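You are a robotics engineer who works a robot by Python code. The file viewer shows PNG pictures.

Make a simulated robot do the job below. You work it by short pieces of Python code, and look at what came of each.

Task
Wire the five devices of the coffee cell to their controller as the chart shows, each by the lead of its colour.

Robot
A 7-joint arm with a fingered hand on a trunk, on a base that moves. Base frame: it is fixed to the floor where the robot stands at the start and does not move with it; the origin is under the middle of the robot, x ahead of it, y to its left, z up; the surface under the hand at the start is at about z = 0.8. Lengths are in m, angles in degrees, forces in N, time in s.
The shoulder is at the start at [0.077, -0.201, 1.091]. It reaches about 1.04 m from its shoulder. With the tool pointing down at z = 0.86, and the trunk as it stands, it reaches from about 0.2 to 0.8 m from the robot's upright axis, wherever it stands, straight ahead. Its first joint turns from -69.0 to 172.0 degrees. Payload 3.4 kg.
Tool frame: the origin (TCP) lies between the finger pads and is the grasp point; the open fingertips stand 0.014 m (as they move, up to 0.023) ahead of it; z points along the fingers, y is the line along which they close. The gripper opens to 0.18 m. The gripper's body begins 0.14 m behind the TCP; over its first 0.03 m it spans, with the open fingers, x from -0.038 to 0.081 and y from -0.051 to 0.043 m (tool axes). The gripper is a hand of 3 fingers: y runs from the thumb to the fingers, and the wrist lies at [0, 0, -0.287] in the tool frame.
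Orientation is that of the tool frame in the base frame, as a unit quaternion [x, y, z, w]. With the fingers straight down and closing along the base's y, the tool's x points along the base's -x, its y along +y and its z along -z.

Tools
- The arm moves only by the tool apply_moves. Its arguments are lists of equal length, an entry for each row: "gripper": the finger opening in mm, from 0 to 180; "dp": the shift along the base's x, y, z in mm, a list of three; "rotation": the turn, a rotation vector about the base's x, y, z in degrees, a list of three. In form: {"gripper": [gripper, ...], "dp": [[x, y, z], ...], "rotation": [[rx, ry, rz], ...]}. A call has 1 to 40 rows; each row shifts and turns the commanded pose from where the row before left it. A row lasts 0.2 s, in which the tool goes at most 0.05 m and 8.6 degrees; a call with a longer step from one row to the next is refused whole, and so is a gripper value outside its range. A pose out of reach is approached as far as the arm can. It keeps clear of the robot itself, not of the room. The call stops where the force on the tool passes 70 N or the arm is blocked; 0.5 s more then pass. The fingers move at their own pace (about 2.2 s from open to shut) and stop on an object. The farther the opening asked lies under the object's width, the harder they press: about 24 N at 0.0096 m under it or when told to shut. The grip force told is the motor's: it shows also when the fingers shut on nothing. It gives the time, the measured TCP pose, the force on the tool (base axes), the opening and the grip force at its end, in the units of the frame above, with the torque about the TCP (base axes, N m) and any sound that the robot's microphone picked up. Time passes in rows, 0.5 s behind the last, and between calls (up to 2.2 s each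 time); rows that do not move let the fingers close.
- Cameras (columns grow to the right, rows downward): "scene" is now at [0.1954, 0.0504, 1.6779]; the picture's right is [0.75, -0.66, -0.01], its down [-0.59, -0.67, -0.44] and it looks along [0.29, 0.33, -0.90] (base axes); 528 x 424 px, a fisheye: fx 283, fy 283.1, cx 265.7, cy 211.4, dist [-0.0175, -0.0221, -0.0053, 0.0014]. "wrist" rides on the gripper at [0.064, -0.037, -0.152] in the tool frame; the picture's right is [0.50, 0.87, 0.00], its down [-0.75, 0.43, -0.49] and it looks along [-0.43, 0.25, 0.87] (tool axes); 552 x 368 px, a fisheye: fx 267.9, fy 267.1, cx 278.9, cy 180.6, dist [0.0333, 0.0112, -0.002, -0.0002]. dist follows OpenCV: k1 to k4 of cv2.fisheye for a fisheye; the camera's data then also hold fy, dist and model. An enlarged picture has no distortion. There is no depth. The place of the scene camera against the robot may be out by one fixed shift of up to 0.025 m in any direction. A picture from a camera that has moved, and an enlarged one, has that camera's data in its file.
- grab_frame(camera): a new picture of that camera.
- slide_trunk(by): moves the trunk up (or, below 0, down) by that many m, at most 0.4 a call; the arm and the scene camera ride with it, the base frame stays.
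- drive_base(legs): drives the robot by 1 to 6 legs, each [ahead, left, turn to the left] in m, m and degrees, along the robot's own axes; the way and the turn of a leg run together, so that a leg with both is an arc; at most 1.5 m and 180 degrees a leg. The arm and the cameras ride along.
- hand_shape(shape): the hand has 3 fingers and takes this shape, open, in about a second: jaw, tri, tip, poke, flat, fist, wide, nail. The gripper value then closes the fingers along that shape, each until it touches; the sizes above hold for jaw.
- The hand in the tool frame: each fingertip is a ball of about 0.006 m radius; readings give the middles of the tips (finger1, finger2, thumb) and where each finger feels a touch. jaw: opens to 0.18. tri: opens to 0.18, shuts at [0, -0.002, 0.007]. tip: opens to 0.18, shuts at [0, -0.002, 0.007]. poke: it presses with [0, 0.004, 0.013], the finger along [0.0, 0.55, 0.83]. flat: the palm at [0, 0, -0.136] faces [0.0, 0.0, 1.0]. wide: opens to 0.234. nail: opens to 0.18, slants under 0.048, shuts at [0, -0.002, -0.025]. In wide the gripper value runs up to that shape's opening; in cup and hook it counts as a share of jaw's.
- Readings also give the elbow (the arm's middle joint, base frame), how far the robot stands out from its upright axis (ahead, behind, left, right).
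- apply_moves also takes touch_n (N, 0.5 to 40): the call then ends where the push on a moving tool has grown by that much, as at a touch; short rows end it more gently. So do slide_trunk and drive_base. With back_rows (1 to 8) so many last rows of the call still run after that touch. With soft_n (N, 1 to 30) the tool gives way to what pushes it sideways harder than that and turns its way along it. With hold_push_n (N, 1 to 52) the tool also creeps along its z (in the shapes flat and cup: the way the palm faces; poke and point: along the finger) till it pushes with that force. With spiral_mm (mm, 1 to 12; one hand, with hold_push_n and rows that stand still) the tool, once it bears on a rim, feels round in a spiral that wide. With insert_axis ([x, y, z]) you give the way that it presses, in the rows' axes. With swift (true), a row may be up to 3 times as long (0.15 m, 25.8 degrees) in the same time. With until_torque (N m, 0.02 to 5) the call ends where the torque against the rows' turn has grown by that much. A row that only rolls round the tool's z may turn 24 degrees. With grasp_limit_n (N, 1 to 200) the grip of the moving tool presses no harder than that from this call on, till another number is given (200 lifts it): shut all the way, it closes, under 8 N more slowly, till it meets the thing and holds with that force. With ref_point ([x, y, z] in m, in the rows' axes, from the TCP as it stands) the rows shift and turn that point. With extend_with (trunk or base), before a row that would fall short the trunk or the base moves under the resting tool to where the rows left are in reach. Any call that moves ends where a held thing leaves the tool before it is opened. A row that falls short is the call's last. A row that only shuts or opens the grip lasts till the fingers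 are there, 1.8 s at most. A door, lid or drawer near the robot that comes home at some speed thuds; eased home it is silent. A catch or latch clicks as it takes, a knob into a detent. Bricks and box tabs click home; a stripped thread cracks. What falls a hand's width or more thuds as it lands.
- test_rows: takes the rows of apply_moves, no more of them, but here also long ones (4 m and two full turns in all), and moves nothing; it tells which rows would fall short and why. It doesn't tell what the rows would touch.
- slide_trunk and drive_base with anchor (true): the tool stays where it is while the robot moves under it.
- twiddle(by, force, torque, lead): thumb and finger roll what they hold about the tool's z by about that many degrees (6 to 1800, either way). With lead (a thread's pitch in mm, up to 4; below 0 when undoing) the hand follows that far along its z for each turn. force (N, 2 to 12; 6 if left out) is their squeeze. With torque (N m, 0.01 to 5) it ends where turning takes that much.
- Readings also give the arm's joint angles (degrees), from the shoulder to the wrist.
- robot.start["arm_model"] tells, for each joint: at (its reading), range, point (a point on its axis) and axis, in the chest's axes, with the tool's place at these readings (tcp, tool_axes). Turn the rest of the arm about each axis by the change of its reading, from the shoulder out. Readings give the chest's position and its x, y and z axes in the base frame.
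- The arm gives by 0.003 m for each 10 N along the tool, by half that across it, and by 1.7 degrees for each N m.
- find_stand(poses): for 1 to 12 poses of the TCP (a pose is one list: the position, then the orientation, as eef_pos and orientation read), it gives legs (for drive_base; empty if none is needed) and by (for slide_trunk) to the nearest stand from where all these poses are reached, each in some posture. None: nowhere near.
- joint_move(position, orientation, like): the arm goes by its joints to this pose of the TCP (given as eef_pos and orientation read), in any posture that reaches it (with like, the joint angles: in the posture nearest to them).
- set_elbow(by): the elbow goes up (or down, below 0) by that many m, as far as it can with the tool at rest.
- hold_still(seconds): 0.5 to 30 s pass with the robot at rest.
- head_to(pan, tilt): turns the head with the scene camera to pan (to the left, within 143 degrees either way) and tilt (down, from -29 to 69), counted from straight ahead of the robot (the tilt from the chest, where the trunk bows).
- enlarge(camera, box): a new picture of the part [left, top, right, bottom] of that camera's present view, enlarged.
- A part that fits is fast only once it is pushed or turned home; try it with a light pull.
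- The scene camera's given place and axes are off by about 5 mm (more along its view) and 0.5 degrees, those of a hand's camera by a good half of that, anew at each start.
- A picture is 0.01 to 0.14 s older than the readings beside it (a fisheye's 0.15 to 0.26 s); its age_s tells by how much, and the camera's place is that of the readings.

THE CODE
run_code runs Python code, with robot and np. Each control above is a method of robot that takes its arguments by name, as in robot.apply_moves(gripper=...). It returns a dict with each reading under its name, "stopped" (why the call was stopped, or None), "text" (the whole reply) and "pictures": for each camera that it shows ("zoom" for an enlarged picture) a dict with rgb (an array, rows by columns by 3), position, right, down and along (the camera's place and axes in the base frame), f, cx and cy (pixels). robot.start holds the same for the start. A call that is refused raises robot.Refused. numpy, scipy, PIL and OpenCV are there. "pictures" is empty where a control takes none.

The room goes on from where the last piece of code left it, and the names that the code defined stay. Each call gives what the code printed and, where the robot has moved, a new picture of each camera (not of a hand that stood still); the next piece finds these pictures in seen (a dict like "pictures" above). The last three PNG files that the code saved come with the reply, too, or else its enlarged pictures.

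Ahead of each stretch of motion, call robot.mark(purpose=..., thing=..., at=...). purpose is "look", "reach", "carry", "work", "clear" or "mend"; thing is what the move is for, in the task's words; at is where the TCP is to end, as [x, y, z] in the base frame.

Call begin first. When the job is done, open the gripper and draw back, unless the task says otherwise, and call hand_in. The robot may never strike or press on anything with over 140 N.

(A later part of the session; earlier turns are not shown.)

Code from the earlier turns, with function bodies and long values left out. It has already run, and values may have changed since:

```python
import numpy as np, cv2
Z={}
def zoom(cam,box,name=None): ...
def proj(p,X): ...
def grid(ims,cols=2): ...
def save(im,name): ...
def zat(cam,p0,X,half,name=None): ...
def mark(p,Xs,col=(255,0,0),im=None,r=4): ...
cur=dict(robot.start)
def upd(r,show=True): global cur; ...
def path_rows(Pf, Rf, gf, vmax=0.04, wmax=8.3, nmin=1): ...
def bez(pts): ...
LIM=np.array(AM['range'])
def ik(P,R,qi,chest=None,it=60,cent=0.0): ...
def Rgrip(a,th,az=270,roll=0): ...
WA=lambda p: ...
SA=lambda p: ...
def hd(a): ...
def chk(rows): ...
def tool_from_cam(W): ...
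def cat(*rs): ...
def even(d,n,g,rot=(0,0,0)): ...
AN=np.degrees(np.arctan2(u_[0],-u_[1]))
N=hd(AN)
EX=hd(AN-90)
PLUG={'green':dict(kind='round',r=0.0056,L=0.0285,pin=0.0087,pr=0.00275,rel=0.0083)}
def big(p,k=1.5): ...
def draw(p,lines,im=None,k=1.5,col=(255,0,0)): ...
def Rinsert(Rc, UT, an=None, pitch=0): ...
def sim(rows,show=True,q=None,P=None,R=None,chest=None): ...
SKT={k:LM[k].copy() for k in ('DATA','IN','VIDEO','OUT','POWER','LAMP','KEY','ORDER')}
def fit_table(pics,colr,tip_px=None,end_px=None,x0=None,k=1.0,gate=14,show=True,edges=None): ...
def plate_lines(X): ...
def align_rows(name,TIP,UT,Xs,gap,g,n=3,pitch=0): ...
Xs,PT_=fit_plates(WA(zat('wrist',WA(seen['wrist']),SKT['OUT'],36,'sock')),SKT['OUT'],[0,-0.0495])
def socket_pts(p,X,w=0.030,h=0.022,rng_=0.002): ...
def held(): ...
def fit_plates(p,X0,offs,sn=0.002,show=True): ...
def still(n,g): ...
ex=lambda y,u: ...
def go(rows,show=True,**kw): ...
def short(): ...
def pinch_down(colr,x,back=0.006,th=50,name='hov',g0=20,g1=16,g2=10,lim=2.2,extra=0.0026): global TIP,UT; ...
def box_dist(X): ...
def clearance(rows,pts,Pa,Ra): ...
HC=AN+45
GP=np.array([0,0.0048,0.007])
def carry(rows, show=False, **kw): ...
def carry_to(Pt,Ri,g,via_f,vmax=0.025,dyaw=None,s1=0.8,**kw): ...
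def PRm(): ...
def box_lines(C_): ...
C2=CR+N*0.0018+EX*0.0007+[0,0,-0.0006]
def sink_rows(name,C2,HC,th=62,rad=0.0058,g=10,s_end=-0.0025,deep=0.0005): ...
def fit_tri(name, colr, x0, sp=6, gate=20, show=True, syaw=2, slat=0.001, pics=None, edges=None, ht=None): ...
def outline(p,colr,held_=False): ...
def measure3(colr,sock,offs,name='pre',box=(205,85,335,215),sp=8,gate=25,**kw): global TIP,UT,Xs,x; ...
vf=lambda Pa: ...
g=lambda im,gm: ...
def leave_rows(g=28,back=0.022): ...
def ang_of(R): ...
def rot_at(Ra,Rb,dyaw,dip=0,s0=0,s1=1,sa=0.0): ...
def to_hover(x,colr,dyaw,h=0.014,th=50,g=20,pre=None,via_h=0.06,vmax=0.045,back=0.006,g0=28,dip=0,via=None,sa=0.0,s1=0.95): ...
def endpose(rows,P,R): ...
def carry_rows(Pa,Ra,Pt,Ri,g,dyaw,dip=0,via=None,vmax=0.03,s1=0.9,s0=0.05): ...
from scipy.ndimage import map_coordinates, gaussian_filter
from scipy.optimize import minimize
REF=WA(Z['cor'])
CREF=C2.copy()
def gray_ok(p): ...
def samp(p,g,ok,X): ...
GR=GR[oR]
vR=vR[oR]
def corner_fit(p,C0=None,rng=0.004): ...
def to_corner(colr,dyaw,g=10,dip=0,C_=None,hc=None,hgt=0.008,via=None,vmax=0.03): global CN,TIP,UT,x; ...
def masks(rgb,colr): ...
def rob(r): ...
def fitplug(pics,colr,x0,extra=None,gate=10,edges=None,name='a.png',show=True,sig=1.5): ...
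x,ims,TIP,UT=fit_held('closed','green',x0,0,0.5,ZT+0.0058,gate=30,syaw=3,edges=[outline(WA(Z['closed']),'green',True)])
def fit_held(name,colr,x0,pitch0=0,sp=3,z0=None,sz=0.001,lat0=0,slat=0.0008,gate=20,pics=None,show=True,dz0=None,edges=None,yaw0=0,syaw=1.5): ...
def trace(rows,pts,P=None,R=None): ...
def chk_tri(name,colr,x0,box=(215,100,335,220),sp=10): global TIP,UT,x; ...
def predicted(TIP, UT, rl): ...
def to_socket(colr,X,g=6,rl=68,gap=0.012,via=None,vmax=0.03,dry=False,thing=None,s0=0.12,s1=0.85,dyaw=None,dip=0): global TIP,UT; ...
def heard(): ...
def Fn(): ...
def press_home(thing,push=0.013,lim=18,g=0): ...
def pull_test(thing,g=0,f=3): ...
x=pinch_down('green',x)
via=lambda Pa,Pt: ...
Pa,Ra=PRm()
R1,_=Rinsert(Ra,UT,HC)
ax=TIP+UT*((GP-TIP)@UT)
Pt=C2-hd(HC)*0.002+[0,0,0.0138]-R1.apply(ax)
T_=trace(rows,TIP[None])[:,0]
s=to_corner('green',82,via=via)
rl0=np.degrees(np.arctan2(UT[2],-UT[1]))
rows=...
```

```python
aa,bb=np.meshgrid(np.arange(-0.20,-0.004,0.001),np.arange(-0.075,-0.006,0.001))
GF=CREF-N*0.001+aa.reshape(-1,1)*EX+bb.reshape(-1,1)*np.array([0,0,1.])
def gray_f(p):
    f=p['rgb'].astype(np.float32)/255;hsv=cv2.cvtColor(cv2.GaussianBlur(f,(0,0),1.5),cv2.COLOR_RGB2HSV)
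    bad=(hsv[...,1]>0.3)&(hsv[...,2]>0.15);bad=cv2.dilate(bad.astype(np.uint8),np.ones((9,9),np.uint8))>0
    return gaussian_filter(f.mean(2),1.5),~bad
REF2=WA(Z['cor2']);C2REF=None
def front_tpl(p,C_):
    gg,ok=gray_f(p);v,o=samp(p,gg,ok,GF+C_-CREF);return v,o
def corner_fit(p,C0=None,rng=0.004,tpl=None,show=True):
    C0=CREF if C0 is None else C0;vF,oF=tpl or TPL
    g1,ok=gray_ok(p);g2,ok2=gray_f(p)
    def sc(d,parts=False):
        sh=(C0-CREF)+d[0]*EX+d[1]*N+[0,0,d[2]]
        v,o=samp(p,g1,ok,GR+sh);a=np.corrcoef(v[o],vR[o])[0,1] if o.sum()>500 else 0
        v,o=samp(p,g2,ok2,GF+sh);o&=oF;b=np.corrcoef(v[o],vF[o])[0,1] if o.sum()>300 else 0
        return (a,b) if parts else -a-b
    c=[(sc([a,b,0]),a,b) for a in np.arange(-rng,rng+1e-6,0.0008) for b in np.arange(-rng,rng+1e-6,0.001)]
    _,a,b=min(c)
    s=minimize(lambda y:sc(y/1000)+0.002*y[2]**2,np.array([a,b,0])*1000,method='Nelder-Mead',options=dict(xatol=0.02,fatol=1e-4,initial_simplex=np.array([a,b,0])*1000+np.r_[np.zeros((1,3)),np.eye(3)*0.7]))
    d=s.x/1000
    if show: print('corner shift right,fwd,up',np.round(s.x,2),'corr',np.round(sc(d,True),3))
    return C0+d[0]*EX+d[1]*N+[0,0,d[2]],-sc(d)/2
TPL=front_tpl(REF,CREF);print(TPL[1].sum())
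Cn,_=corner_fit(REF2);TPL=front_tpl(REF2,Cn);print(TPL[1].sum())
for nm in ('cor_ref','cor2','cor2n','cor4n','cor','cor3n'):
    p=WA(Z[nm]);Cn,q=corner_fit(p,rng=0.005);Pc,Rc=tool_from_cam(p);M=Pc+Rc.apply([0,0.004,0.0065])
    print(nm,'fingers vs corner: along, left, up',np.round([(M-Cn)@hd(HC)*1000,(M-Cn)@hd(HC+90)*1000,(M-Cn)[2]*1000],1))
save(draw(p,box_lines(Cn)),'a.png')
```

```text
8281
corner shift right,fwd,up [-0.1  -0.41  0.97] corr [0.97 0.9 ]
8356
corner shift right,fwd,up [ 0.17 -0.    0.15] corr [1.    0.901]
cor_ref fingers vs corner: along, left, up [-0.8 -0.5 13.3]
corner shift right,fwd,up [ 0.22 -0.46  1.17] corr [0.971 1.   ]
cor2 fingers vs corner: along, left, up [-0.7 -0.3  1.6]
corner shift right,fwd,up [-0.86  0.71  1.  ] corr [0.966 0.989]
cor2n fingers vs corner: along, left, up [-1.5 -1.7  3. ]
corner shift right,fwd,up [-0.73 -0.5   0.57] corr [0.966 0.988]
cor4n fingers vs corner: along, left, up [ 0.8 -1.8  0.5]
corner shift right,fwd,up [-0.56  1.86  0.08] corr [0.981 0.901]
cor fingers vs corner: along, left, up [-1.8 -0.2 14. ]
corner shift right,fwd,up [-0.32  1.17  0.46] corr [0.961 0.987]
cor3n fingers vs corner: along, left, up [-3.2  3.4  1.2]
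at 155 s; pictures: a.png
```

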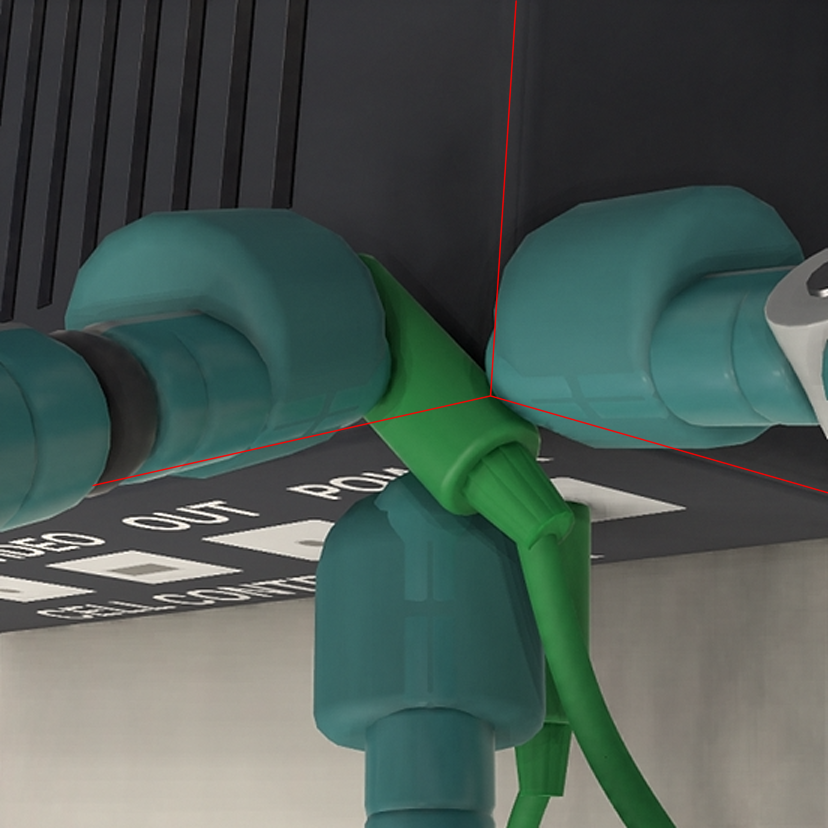

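```python
go(cat(even(N*0.0022+[0,0,0.001],1,10),even(N*0.0023+[0,0,-0.0012],1,10),still(1,10)),False);short()
def rel_corner(nm):
    p=WA(Z[nm]);Cn,q=corner_fit(p,rng=0.005,show=False);Pc,Rc=tool_from_cam(p);M=Pc+Rc.apply([0,0.004,0.0065])
    r=np.array([(M-Cn)@hd(HC),(M-Cn)@hd(HC+90),(M-Cn)[2]]);print(' fingers vs corner: along, left, up',np.round(r*1000,1));return r
x0=np.r_[C2+hd(HC)*0.032+[0,0,0.0058],HC-1,3]
rl=chk_tri('cor3n','green',x0);rel_corner('cor3n')
if rl>55:
    go(still(2,6),False,grasp_limit_n=5.5);short();rl=chk_tri('cor4n','green',x)
```

```text
t 156.5 P [0.7795, 0.049, 0.8884] F [0.7, 0.0, 1.5] open 0.0147 grip 2.5 tips [[11.4, 5.4, 7.6], [-11.0, 4.2, 6.2], [0.2, -11.8, 6.0]] ['touch: [[0.0058, 0.004, 0.0048], [-0.0055, 0.0018, 0.0065], [-0.0001, -0.008, 0.0087]]'] 
fit [ 0.8021  0.074   0.8868 53.0722  1.2203] sd [0.0005 0.0009 0.0011 0.9055 1.7645] n [157] extra [-1.2 -0.2 -1.5 -0.6]
 TIP [  0.5403 -14.6331  30.9113] rel lean 60.7 fingers behind tip 30.4 above axis -5.2
 fingers vs corner: along, left, up [ 1.2 -0.5  0.7]
 t 157.1 P [0.7794, 0.0491, 0.8884] F [0.3, 0.4, 1.4] open 0.0132 grip 3.9 tips [[9.8, 5.9, 7.2], [-10.3, 3.4, 6.3], [0.2, -11.9, 6.7]] ['mean force: [-0.15, -0.15, 0.88]', 'touch: [[0.0063, 0.0035, 0.006], [-0.006, 0.0026, 0.006], [-0.0002, -0.0088, 0.009]]'] 
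fit [ 0.8031  0.0738  0.8889 50.6735  6.2007] sd [0.0007 0.001  0.0019 1.7121 3.3575] n [132] extra [-1.2  0.5 -0.3 -0.9]
 TIP [  1.6331 -16.7114  30.338 ] rel lean 55.8 fingers behind tip 31.5 above axis -4.4
at 157 s; pictures: scene, wrist, a.png
```

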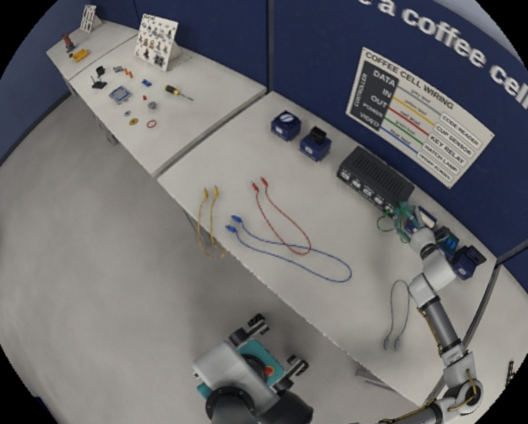

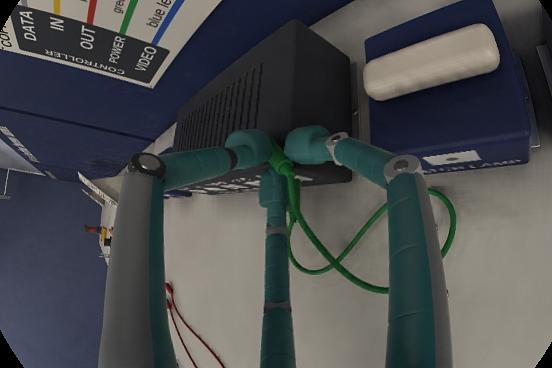

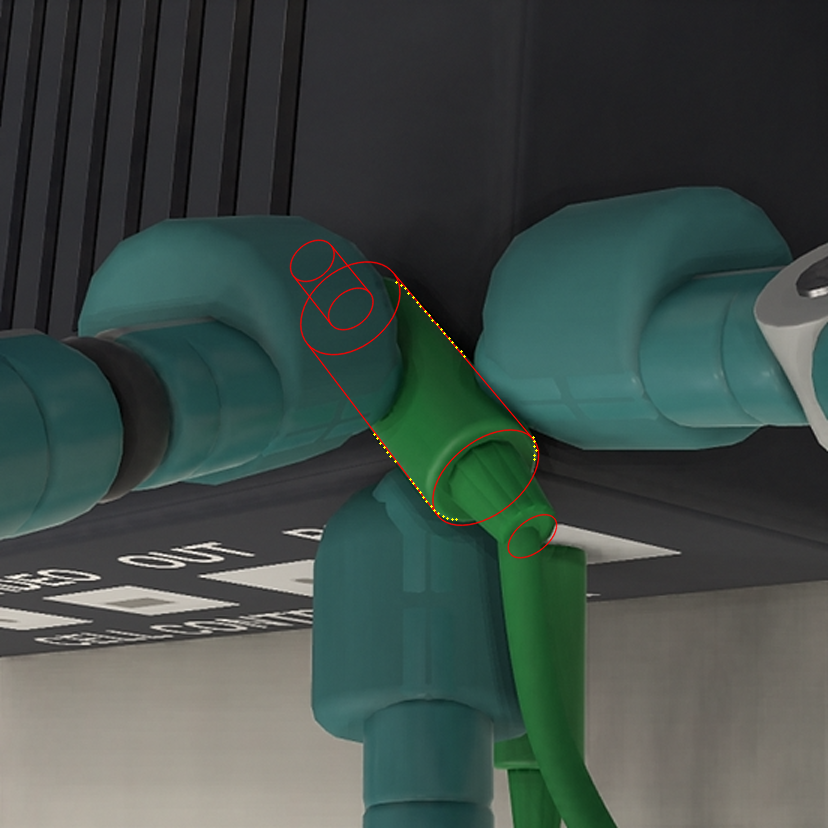

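```python
TIP=np.array([0.0012,-0.0146,0.0312]);UT=np.array([-0.01,-np.cos(np.radians(61)),np.sin(np.radians(61))]);UT/=np.linalg.norm(UT)
SKT['LAMP']=np.array([0.7895,-0.0442,0.8417])
s=to_socket('green',SKT['LAMP'],thing='green plug to HATCH LAMP',vmax=0.025,rl=68,gap=0.011);print(s)
d=measure3('green','LAMP',[0],name='pre')
```

```text
13 rows: every row is in reach
 t 160.1 P [0.7426, -0.0478, 0.8425] F [-0.4, 0.1, -0.4] open 0.0131 grip 4.9 tips [[9.9, 3.6, 5.3], [-10.7, 2.7, 6.2], [0.7, -10.2, 6.1]] ['touch: [[0.006, 0.0029, 0.006], [-0.0058, 0.0023, 0.0057], [-0.0002, -0.0062, 0.0083]]'] 
[74.1, 38.1, -91.4, 117.0, -5.8, -74.3, -89.9]
ok
fit [ 0.7776 -0.0448  0.8373  5.1567 -3.3689] sd [0.001  0.0004 0.0007 0.7023 0.9587] n [116] extra [-0.7 -0.4 -0.3 -0.2]
 TIP [ 1.036  -8.9594 34.3389] rel lean 71.1 fingers behind tip 31.0 above axis -2.2
socket [ 0.79   -0.0438  0.8404] n 0.7816 spacing 1.0 rot [-0.02 -0.01 -0.04] pts [[15, 0, 10, 9]] med mm 0.007
to go: fwd,right,up [12.44  0.2   3.11] yaw err -0.6 pitch -3.4
at 160 s; pictures: scene, wrist, a.png
```

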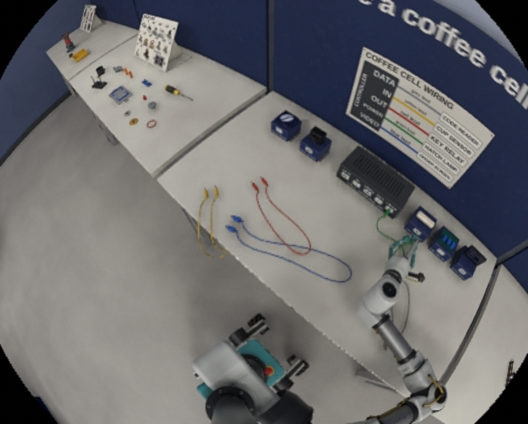

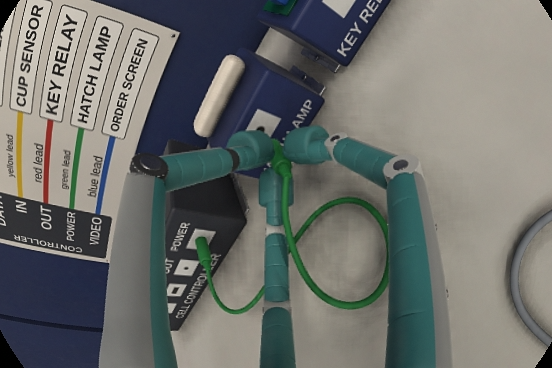

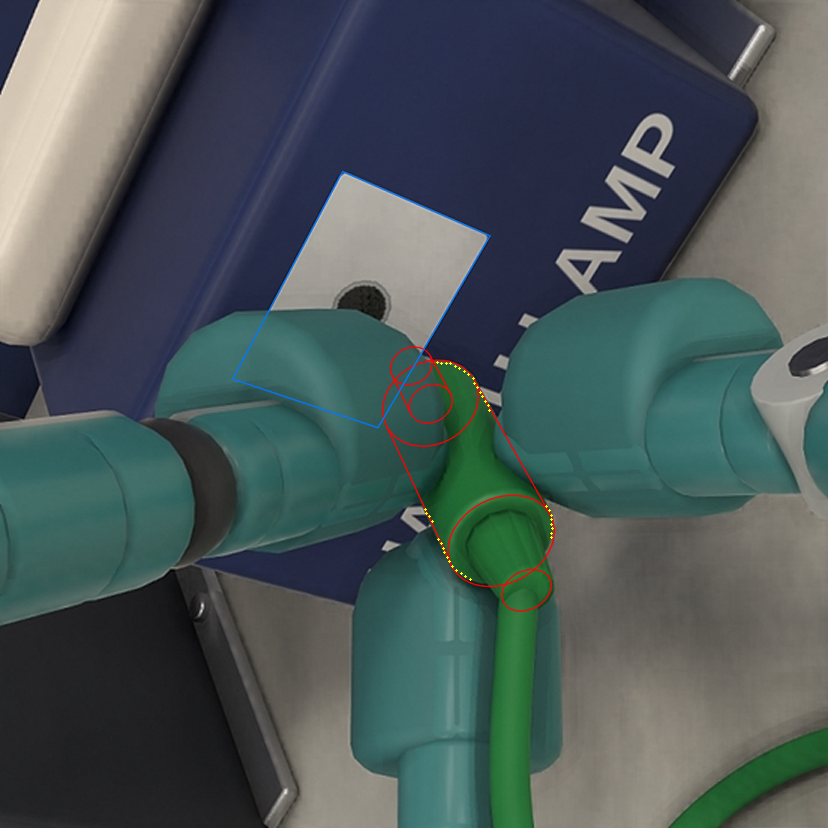

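```python
def to_detent(colr,sock,offs,g=6,thing='',gap=0.004,depth=0.012,bias=(0.0003,0.0),mf=None,tn=4):
    mf=mf or measure3
    rows=align_rows('pre',TIP,UT,Xs,gap,g,n=2)
    robot.mark(purpose="carry",thing=thing,at=list(endpose(rows,*PRm())[0]))
    go(cat(rows,still(1,g)),False);short()
    d=mf(colr,sock,offs,name='pre2')
    # the distance along the camera's ray is the least certain part: take half of it from the first picture
    ray_=Xs-WA(Z['pre2'])['position'];ray_=ray_/(ray_@N);d=d-ray_*((d@N)-gap)*0.5
    e=np.array([d@EX-bias[0],d[2]-bias[1]]);print('correct right,up',np.round(e*1000,2),'gap',round(d@N*1000,1))
    if np.abs(e).max()>0.003: return False
    Pa,_=PRm();robot.mark(purpose="work",thing=thing,at=list(Pa+N*(d@N+0.006)))
    L_=d@N-0.002+depth;n=int(np.ceil(L_/0.0025))
    go(cat(even(N*0.002+EX*e[0]+[0,0,e[1]],1,g),even(N*L_,n,g)),False,touch_n=tn);short()
    tr=(PRm()[0]-Pa)@N;print('travel',round(tr*1000,1),'depth by travel',round((tr-d@N)*1000,1))
    mf(colr,sock,offs,name='in1');return True
to_detent('green','LAMP',[0],thing='green plug into HATCH LAMP')
```

```text
t 161.3 P [0.7503, -0.0461, 0.8428] F [0.7, 0.4, 0.7] open 0.0131 grip 5.7 tips [[9.9, 3.6, 5.3], [-9.0, 4.3, 6.0], [0.7, -10.2, 6.1]] ['touch: [[0.0056, 0.0027, 0.0065], [-0.0054, 0.0014, 0.0069], [0.0004, -0.0055, 0.008]]'] 
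fit [ 0.786  -0.0437  0.8403  6.2022  0.2453] sd [0.0011 0.0005 0.0006 0.6964 0.9598] n [112] extra [-0.5  0.  -0.5  0. ]
 TIP [ 1.0036 -8.7378 34.4364] rel lean 70.9 fingers behind tip 31.3 above axis -2.6
socket [ 0.7905 -0.0441  0.8397] n 0.782 spacing 1.0 rot [-0.36 -0.02 -0.  ] pts [[15, 0, 7, 8]] med mm 0.005
to go: fwd,right,up [ 4.41  0.87 -0.64] yaw err 0.4 pitch 0.2
correct right,up [ 0.65 -0.54] gap 4.2
 t 163.1 P [0.761, -0.0464, 0.8436] F [-0.2, 0.5, 0.6] open 0.0123 grip 5.4 tips [[9.3, 4.8, 6.9], [-9.0, 4.3, 6.0], [-0.4, -9.0, 5.4]] ['touch: [[0.0058, 0.0038, 0.006], [-0.0051, 0.002, 0.0058], [-0.0001, -0.0055, 0.0066]]'] stopped in row 7: the force on the tool changed by as much as was asked; the commanded pose now lies on the row's line, as far along as the tool got
travel 10.5 depth by travel 6.3
fit [ 0.7966 -0.0418  0.8398  8.3087  0.1767] sd [0.0011 0.0005 0.0007 0.6857 1.0335] n [103] extra [-0.5 -0.  -1.5  0.2]
 TIP [-0.2458 -7.7603 35.1885] rel lean 71.0 fingers behind tip 31.2 above axis -2.3
socket [ 0.7895 -0.044   0.8419] n 0.781 spacing 1.0 rot [-0.08 -0.03 -0.  ] pts [[14, 0, 4, 0]] med mm 0.006
to go: fwd,right,up [-7.36  1.51  2.07] yaw err 2.5 pitch 0.2
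at 163 s; pictures: scene, wrist, a.png
```

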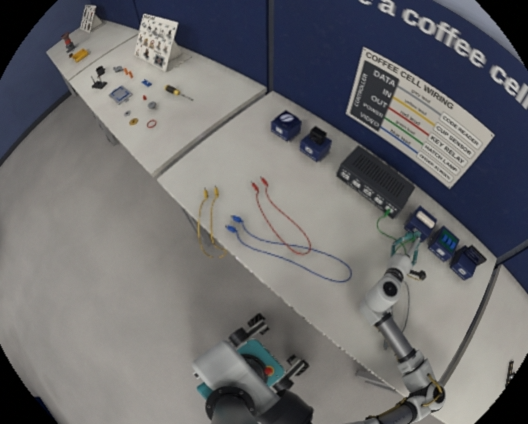

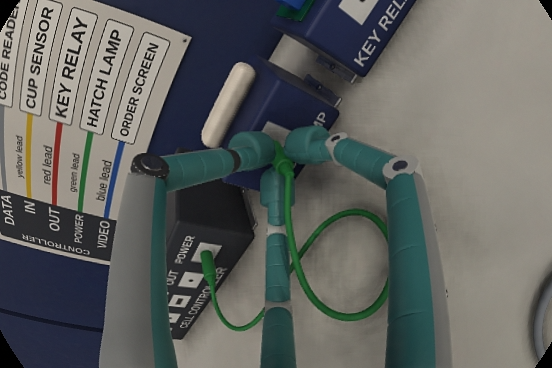

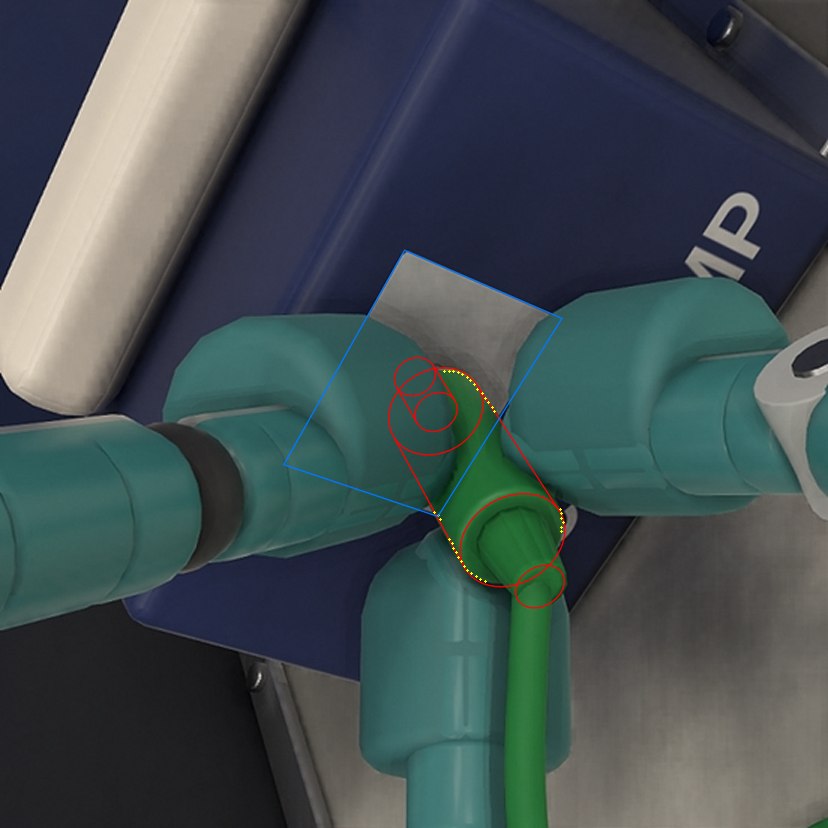

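```python
def press_home(thing,push=0.014,lim=12,g=3,n=5):
    Pa,_=PRm();robot.mark(purpose="work",thing=thing,at=list(Pa+N*0.004))
    go(even(N*push,n,g),False,grasp_limit_n=lim,touch_n=22);short()
    return heard()
h=press_home("green plug into HATCH LAMP");print(h)
if h and held(): pull_test("the green plug in HATCH LAMP",g=3)
a=zoom('wrist',[245,115,310,180]);save(a['rgb'],'a.png')
```

```text
t 164.4 P [0.7684, -0.0454, 0.8435] F [-11.7, -0.6, 0.0] open 0.0133 grip 12.1 tips [[9.5, 5.3, 6.2], [-9.1, 3.9, 5.7], [0.4, -8.0, 4.8]] ['touch: [[0.0058, 0.0036, 0.006], [-0.006, 0.0038, 0.006], [-0.0002, -0.0038, 0.0056]]', 'heard: snap'] 
['heard: snap']
 t 165.6 P [0.7678, -0.045, 0.8438] F [1.8, 2.0, 0.2] open 0.0126 grip 11.9 tips [[10.2, 4.0, 5.4], [-8.5, 4.0, 6.1], [0.4, -8.0, 4.8]] ['mean force: [2.0, 2.19, 0.11]', 'touch: [[0.006, 0.0031, 0.0059], [-0.0076, 0.0033, 0.0065], [-0.0009, -0.005, 0.0068]]'] 
pull 2.2 drawn back 9.2 tool moved -1.2
at 166 s; pictures: scene, wrist, a.png
```

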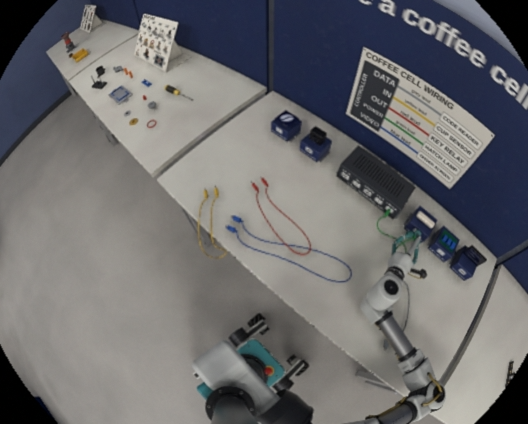

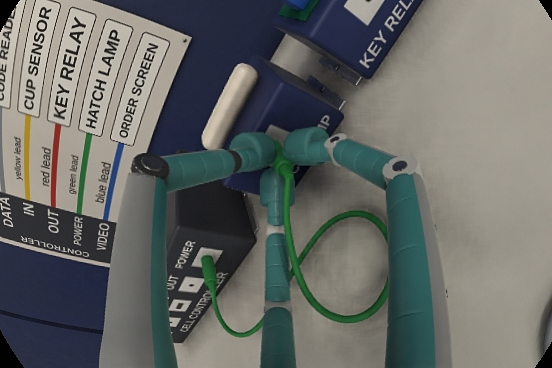

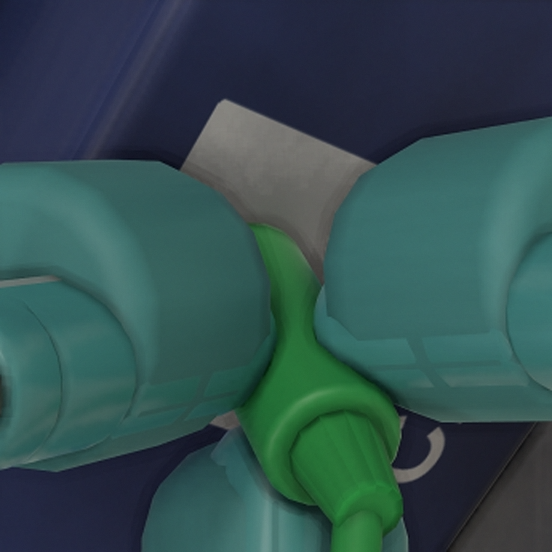

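```python
SKT.update(OUT=SKT['POWER']-EX*0.0495,VIDEO=SKT['POWER']-EX*0.099,IN=SKT['POWER']-EX*0.1485,DATA=SKT['POWER']-EX*0.198,CODE=np.array([0.737,0.45,0.842]),CUP=np.array([0.722,0.60,0.842]))
POS={'greypick':([0.445,-0.21,0.815],Rgrip(-142,50)),'yellowpick':([0.34,0.573,0.815],Rgrip(60,50)),'redpick':([0.49,0.468,0.815],Rgrip(81,50)),'bluepick':([0.326,0.395,0.815],Rgrip(105,50)),'corner':([0.779,0.047,0.89],Rgrip(HC,62))}
for k_ in ('DATA','CODE','CUP','IN','KEY','ORDER'): POS[k_]=(SKT[k_]-N*0.025,Rgrip(AN,71 if k_ in('CUP','IN','KEY') else 55))
def fs(keys):
    r=robot.find_stand(poses=[list(map(float,POS[k][0]))+list(POS[k][1].as_quat()) for k in keys]);print(keys,r['text'])
for k_ in POS: fs([k_])
fs(list(POS));fs([k for k in POS if k!='greypick'])
save(cv2.resize(seen['scene']['rgb'],None,fx=2,fy=2,interpolation=cv2.INTER_CUBIC),'a.png')
```

```text
['greypick'] legs: []
by: 0.0
['yellowpick'] legs: [[0.0, 0.075, 0.0]]
by: 0.0
['redpick'] legs: []
by: 0.0
['bluepick'] legs: []
by: 0.0
['corner'] legs: []
by: 0.0
['DATA'] legs: []
by: -0.1
['CODE'] legs: [[0.075, 0.15, 0.0]]
by: 0.0
['CUP'] legs: [[0.075, 0.3, 0.0]]
by: 0.0
['IN'] legs: []
by: 0.0
['KEY'] legs: []
by: 0.0
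['ORDER'] legs: []
by: 0.0
['greypick', 'yellowpick', 'redpick', 'bluepick', 'corner', 'DATA', 'CODE', 'CUP', 'IN', 'KEY', 'ORDER'] legs: [[0.075, 0.225, 0.0]]
by: 0.0
['yellowpick', 'redpick', 'bluepick', 'corner', 'DATA', 'CODE', 'CUP', 'IN', 'KEY', 'ORDER'] legs: [[0.075, 0.225, 0.0]]
by: 0.0
at 166 s; pictures: scene, wrist, a.png
```

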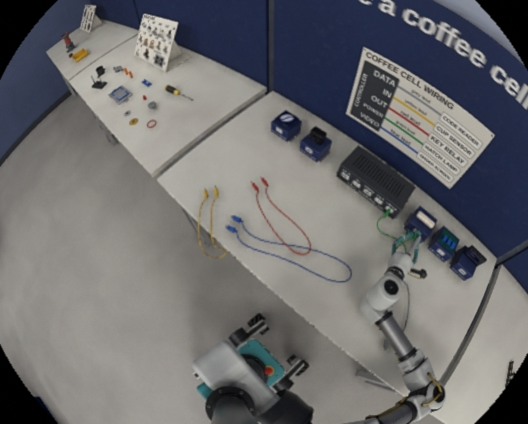

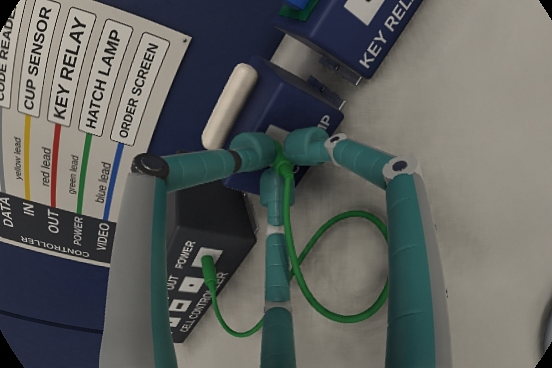

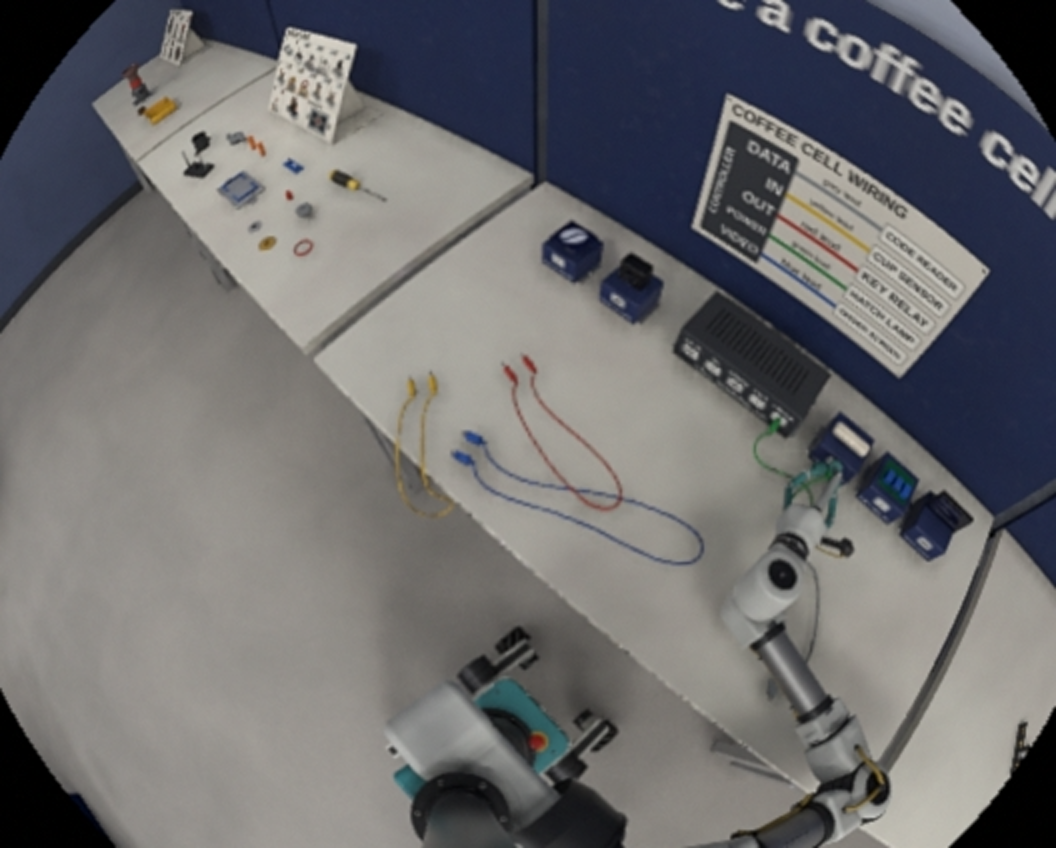

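```python
cp,cR=np.array(cur['chest position']),np.array(cur['chest axes']).T
seeds=[[100,30,-115,110,0,-70,-65],[110,12,-115,70,141,-111,42],[107,13,-123,54,-46,110,-157],[115,33,-113,80,-63,27,-17],[118,33,-117,102,77,-23,-149],[60,20,-80,90,-20,-60,-90]]
def best(P,R,chest):
    out=[]
    for sd in seeds:
        q,e=ik(np.array(P,float),R,sd,chest,it=60,cent=0.08)
        if e<1e-3: out.append((np.min(np.minimum(q-LIM[:,0],LIM[:,1]-q)),q))
    return max(out,key=lambda t:t[0]) if out else (-1,None)
for b_ in ((0,0),(0.03,0.2),(0.05,0.28),(0.05,0.35),(0.0,0.35)):
    ch=(cp+[*b_,0],cR);print(b_,{k:round(float(best(*POS[k],ch)[0])) for k in POS})
s0=SA(seen['scene'])
a=zat('scene',s0,[0.36,0.53,0.805],40,'left_s');b=zat('scene',s0,[0.52,0.47,0.805],22,'red_s')
pa=SA(a);save(grid([mark(pa,np.array([[0.355,0.6,0.806],[0.389,0.581,0.806],[0.318,0.426,0.811],[0.354,0.442,0.811]])),mark(SA(b),np.array([[0.497,0.5,0.806],[0.535,0.5,0.806]]))]),'a.png')
save(cv2.resize(robot.start['pictures']['scene']['rgb'],None,fx=2,fy=2,interpolation=cv2.INTER_CUBIC),'b.png')
```

```text
(0, 0) {'greypick': 9, 'yellowpick': -1, 'redpick': 14, 'bluepick': 21, 'corner': 45, 'DATA': 13, 'CODE': -1, 'CUP': -1, 'IN': 21, 'KEY': 31, 'ORDER': 32}
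(0.03, 0.2) {'greypick': 4, 'yellowpick': 14, 'redpick': 37, 'bluepick': 20, 'corner': 54, 'DATA': 29, 'CODE': 19, 'CUP': -1, 'IN': 29, 'KEY': 36, 'ORDER': 41}
(0.05, 0.28) {'greypick': 5, 'yellowpick': 13, 'redpick': 26, 'bluepick': 10, 'corner': 55, 'DATA': 21, 'CODE': 27, 'CUP': 8, 'IN': 20, 'KEY': 44, 'ORDER': 42}
(0.05, 0.35) {'greypick': 12, 'yellowpick': 1, 'redpick': 22, 'bluepick': 7, 'corner': 61, 'DATA': 18, 'CODE': 26, 'CUP': 18, 'IN': 17, 'KEY': 55, 'ORDER': 43}
(0.0, 0.35) {'greypick': 12, 'yellowpick': 6, 'redpick': 30, 'bluepick': 15, 'corner': 62, 'DATA': 23, 'CODE': 32, 'CUP': 19, 'IN': 25, 'KEY': 63, 'ORDER': 46}
at 166 s; pictures: a.png, b.png
```

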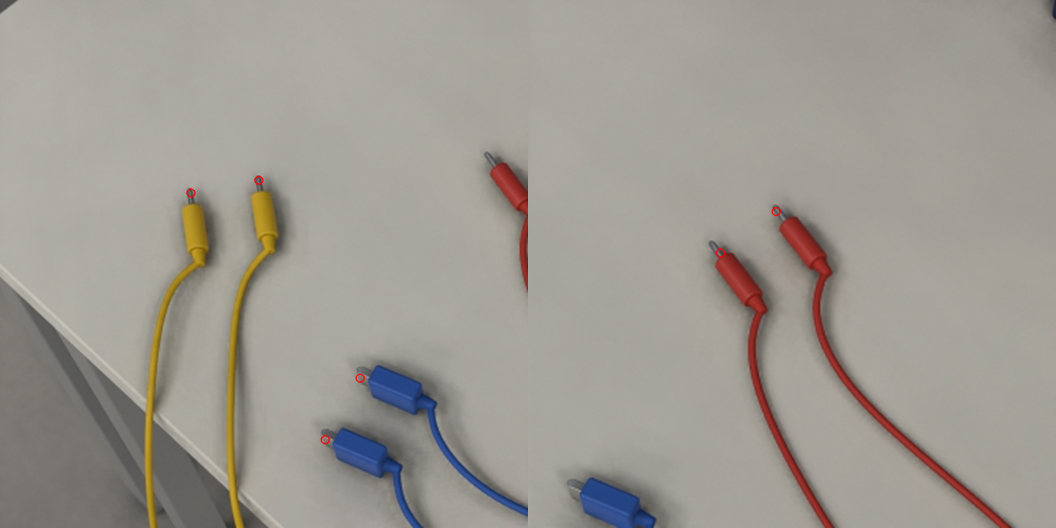

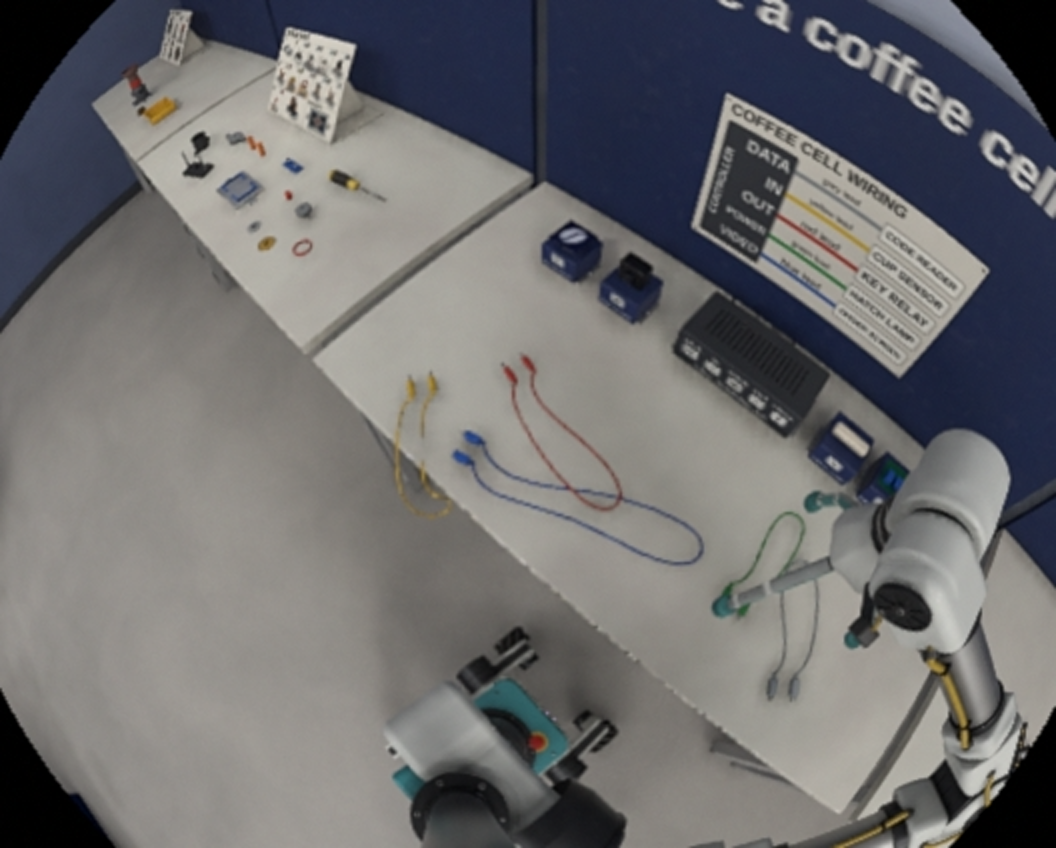

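```python
a=zoom('scene',[160,180,320,400],'floor');pa=SA(a)
pts=np.array([[x_,y_,0] for x_ in (0,0.2,0.3,0.4) for y_ in (0,0.2,0.4,0.6,0.8)])
im=big(pa,1.5)
for q in pts:
    u,v=(proj(pa,q)+.5)*1.5;cv2.circle(im,(int(u),int(v)),3,(255,0,0),-1);cv2.putText(im,f"{q[0]:.1f},{q[1]:.1f}",(int(u)+4,int(v)),0,0.45,(255,0,0),1)
save(im,'a.png')
PLUG['red']=dict(kind='round',r=0.0058,L=0.0281,pin=0.011,pr=0.00175,rel=0.0085);PLUG['yellow']=dict(PLUG['red'])
pr_=SA(Z['red_s']);print(pr_['rgb'].shape)
xB,ims=fit_table([pr_],'red',(776-528,207),(822-528,268));xA,ims2=fit_table([pr_],'red',(712-528,243),(760-528,308))
save(grid([ims[0],ims2[0]]),'b.png')
```

```text
(528, 528, 3)
fit [ 0.5361  0.5014  0.8058 82.4819  0.0011] sd [0.0007 0.0005 0.0003 1.457  0.1   ] n [109] extra [0. 0.]
fit [ 0.497   0.5068  0.8058 82.5854  0.0011] sd [0.0007 0.0004 0.0003 1.4619 0.1   ] n [111] extra [0. 0.]
at 166 s; pictures: a.png, b.png
```

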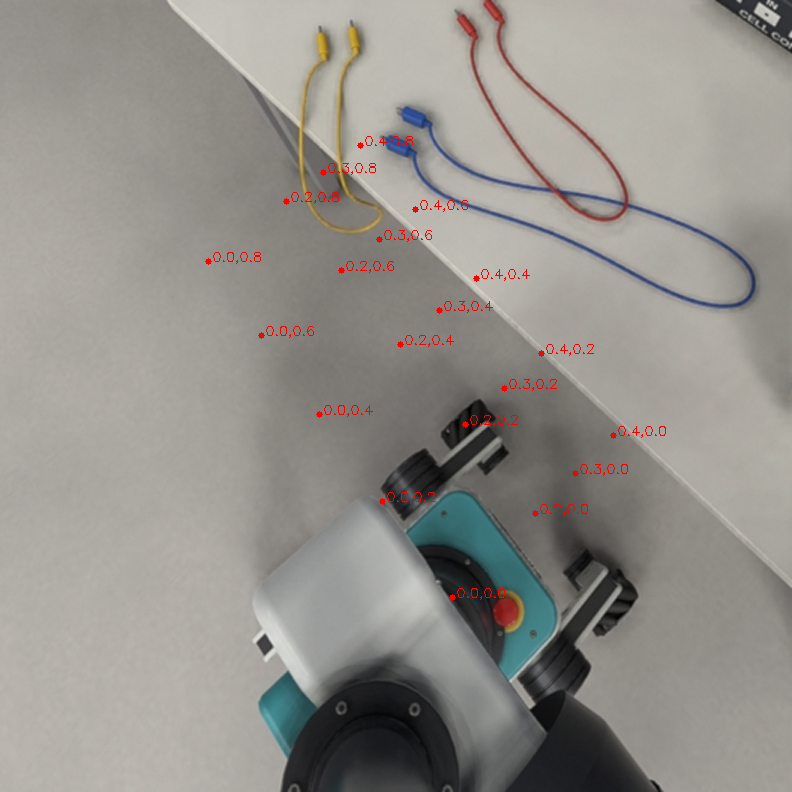

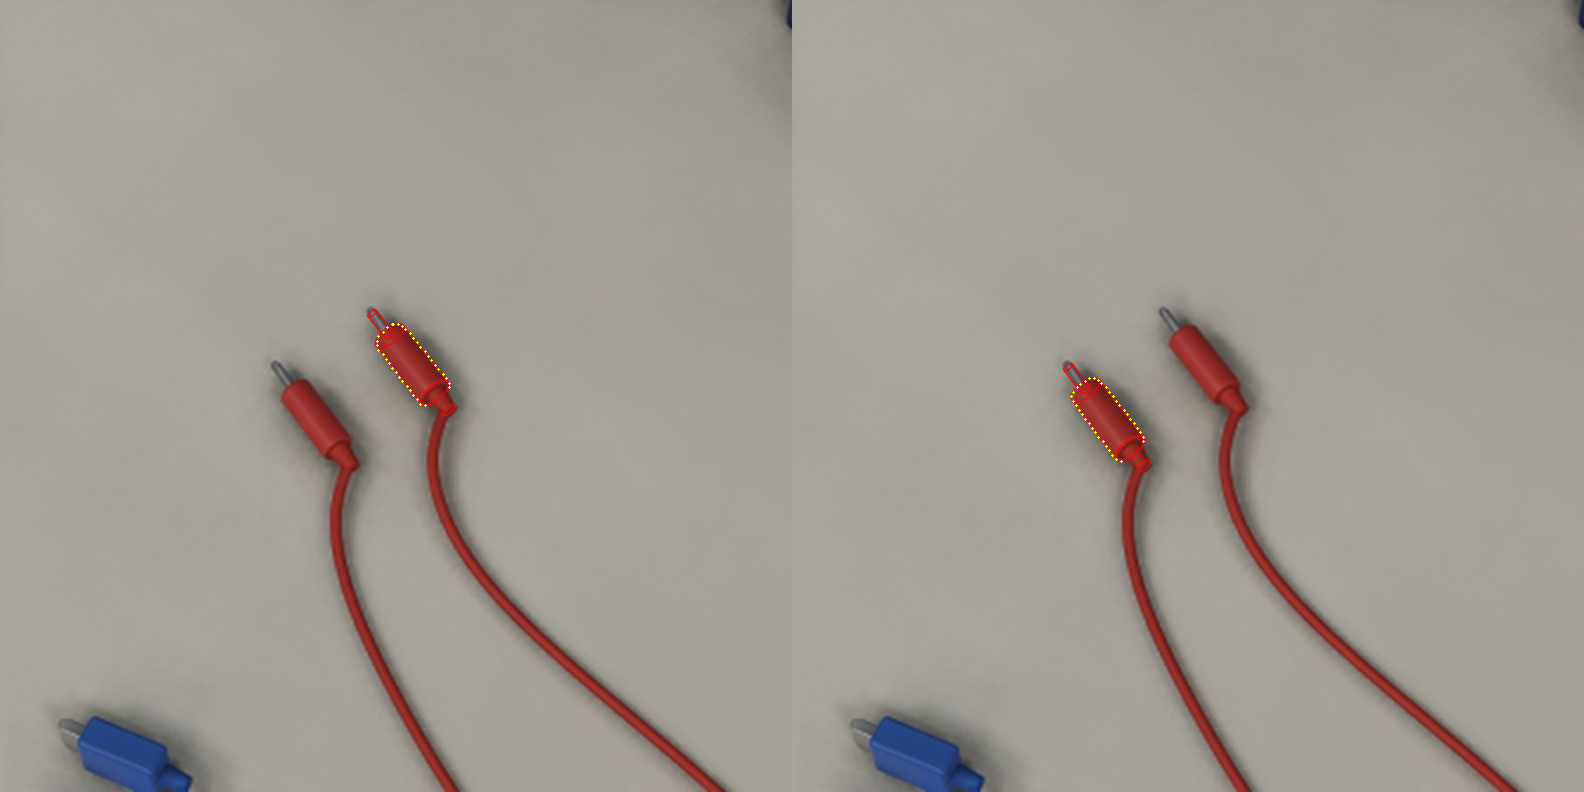

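```python
DY=0.33
xs=xB.copy();xs[1]-=DY
pre=leave_rows()
Pa,_=PRm()
rows,Pt=to_hover(xs,'red',76,pre=pre,h=0.06,via=[Pa-N*0.08+[0,0,0.06]],sa=0.1,s1=1)
ok=chk(rows);Q=sim(rows)
if ok:
    robot.mark(purpose="clear",thing="green plug in HATCH LAMP",at=list(Pa-N*0.022))
    go(pre,False);short()
    Z['g2done']=zoom('wrist',[205,75,335,205])
    robot.mark(purpose="reach",thing="first plug of the red lead",at=list(Pt+[0,DY,0]))
    go({k:v[3:] for k,v in rows.items()},False);short();print(cur['joint angles'])
    upd(robot.drive_base(legs=[[0,DY,0]]),False);short();print(cur['robot x, y, heading'],cur['chest position'])
    save(Z['g2done']['rgb'],'b.png')
```

```text
16 rows: every row is in reach
err 0.0 max step [ 7.  4.  5.  3. 11.  8.  9.] 
 min [  72.   37. -118.  112.  -12.  -73. -166.] 
 max [119.  55. -90. 131.  80. -18. -88.] 
 end [ 119.   37. -118.  129.   80.  -18. -166.]
 t 167.6 P [0.7433, -0.0479, 0.8467] F [0.1, -0.8, 0.2] open 0.0285 grip 0.1 tips [[18.5, 10.3, 6.4], [-17.2, 10.2, 6.6], [-0.5, -19.6, 7.1]] [] 
 t 170.8 P [0.5294, 0.1356, 0.8755] F [-0.3, 0.4, -0.2] open 0.019 grip 0.0 tips [[14.6, 8.1, 8.3], [-14.0, 8.3, 8.0], [0.0, -16.3, 7.2]] [] 
[117.0, 38.0, -114.9, 128.8, 79.8, -21.3, -166.5]
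 t 173.6 P [0.53, 0.4626, 0.8761] F [-0.6, -0.3, 0.3] open 0.019 grip 0.1 tips [[14.6, 8.1, 8.3], [-14.0, 8.3, 8.0], [0.0, -16.3, 7.2]] [] 
[-0.0, 0.3284, -0.3] [0.061, 0.3242, 1.0949]
at 174 s; pictures: scene, wrist, b.png
```

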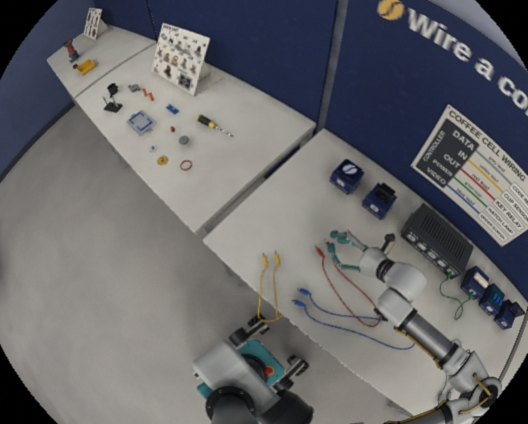

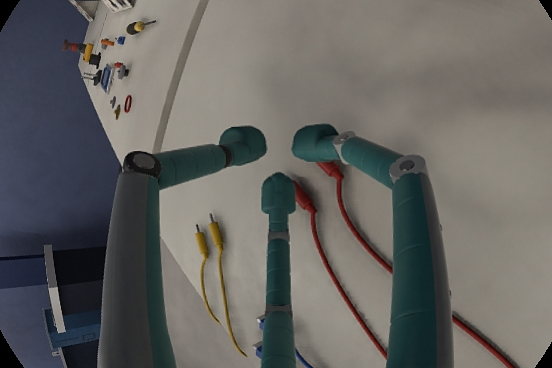

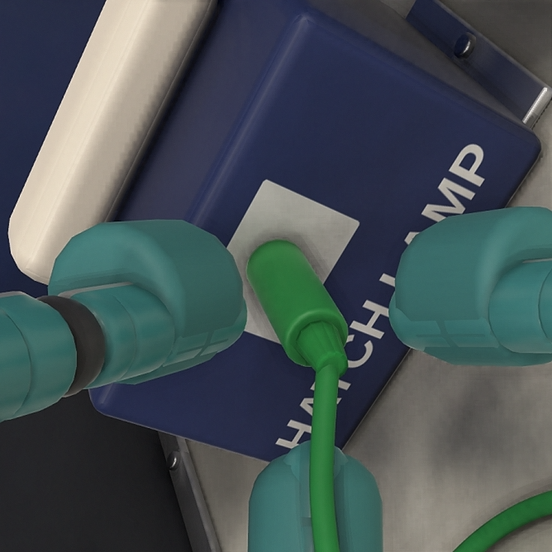

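```python
Z['far']=zoom('wrist',[250,110,370,230]);pw=WA(Z['far'])
xb,ims=fit_table([pw],'red',x0=xB,gate=25);xa_,ims2=fit_table([pw],'red',x0=xA,gate=25);save(grid([ims[0],ims2[0]]),'b.png')
xg=xb.copy() if np.linalg.norm(xb[:2]-xB[:2])<0.008 else xB.copy();xg[3]=xB[3]
rows,Pt=to_hover(xg,'red',0,h=0.014,g0=20,vmax=0.025)
if chk(cat(rows,even([0,0,-0.018],2,20))):
    sim(rows)
    robot.mark(purpose="reach",thing="first plug of the red lead",at=list(Pt-[0,0,0.014]))
    go(cat(rows,still(1,20)),False);short();print(cur['joint angles'])
    Z['hov']=zoom('wrist',[240,105,350,215]);x,ims=fit_table([WA(Z['hov'])],'red',x0=xg,gate=25);save(ims[0],'a.png')
```

```text
fit [ 0.5347  0.493   0.8058 85.932  -0.0027] sd [0.0003 0.0004 0.0003 0.5885 0.1   ] n [145] extra [ 0.2 -0. ]
fit [ 0.4994  0.5014  0.8059 79.6943 -0.0015] sd [0.0004 0.0004 0.0003 0.7457 0.1   ] n [134] extra [ 0.2 -0. ]
4 rows: every row is in reach
err 0.0 max step [2. 1. 2. 1. 6. 1. 3.] 
 min [ 112.   37. -119.  126.   69.  -19. -165.] 
 max [ 115.   37. -117.  127.   76.  -18. -162.] 
 end [ 112.   37. -119.  126.   69.  -18. -162.]
 t 174.5 P [0.5304, 0.4662, 0.8308] F [-0.1, 0.3, -0.6] open 0.019 grip 0.2 tips [[14.6, 8.1, 8.3], [-14.1, 8.4, 7.2], [0.0, -16.3, 7.2]] [] 
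[110.0, 37.3, -115.5, 127.0, 69.6, -20.7, -162.8]
fit [ 0.5366  0.497   0.8058 82.6938 -0.0043] sd [0.0002 0.0003 0.0003 0.3782 0.0999] n [246] extra [ 0.1 -0. ]
at 174 s; pictures: scene, wrist, b.png, a.png
```

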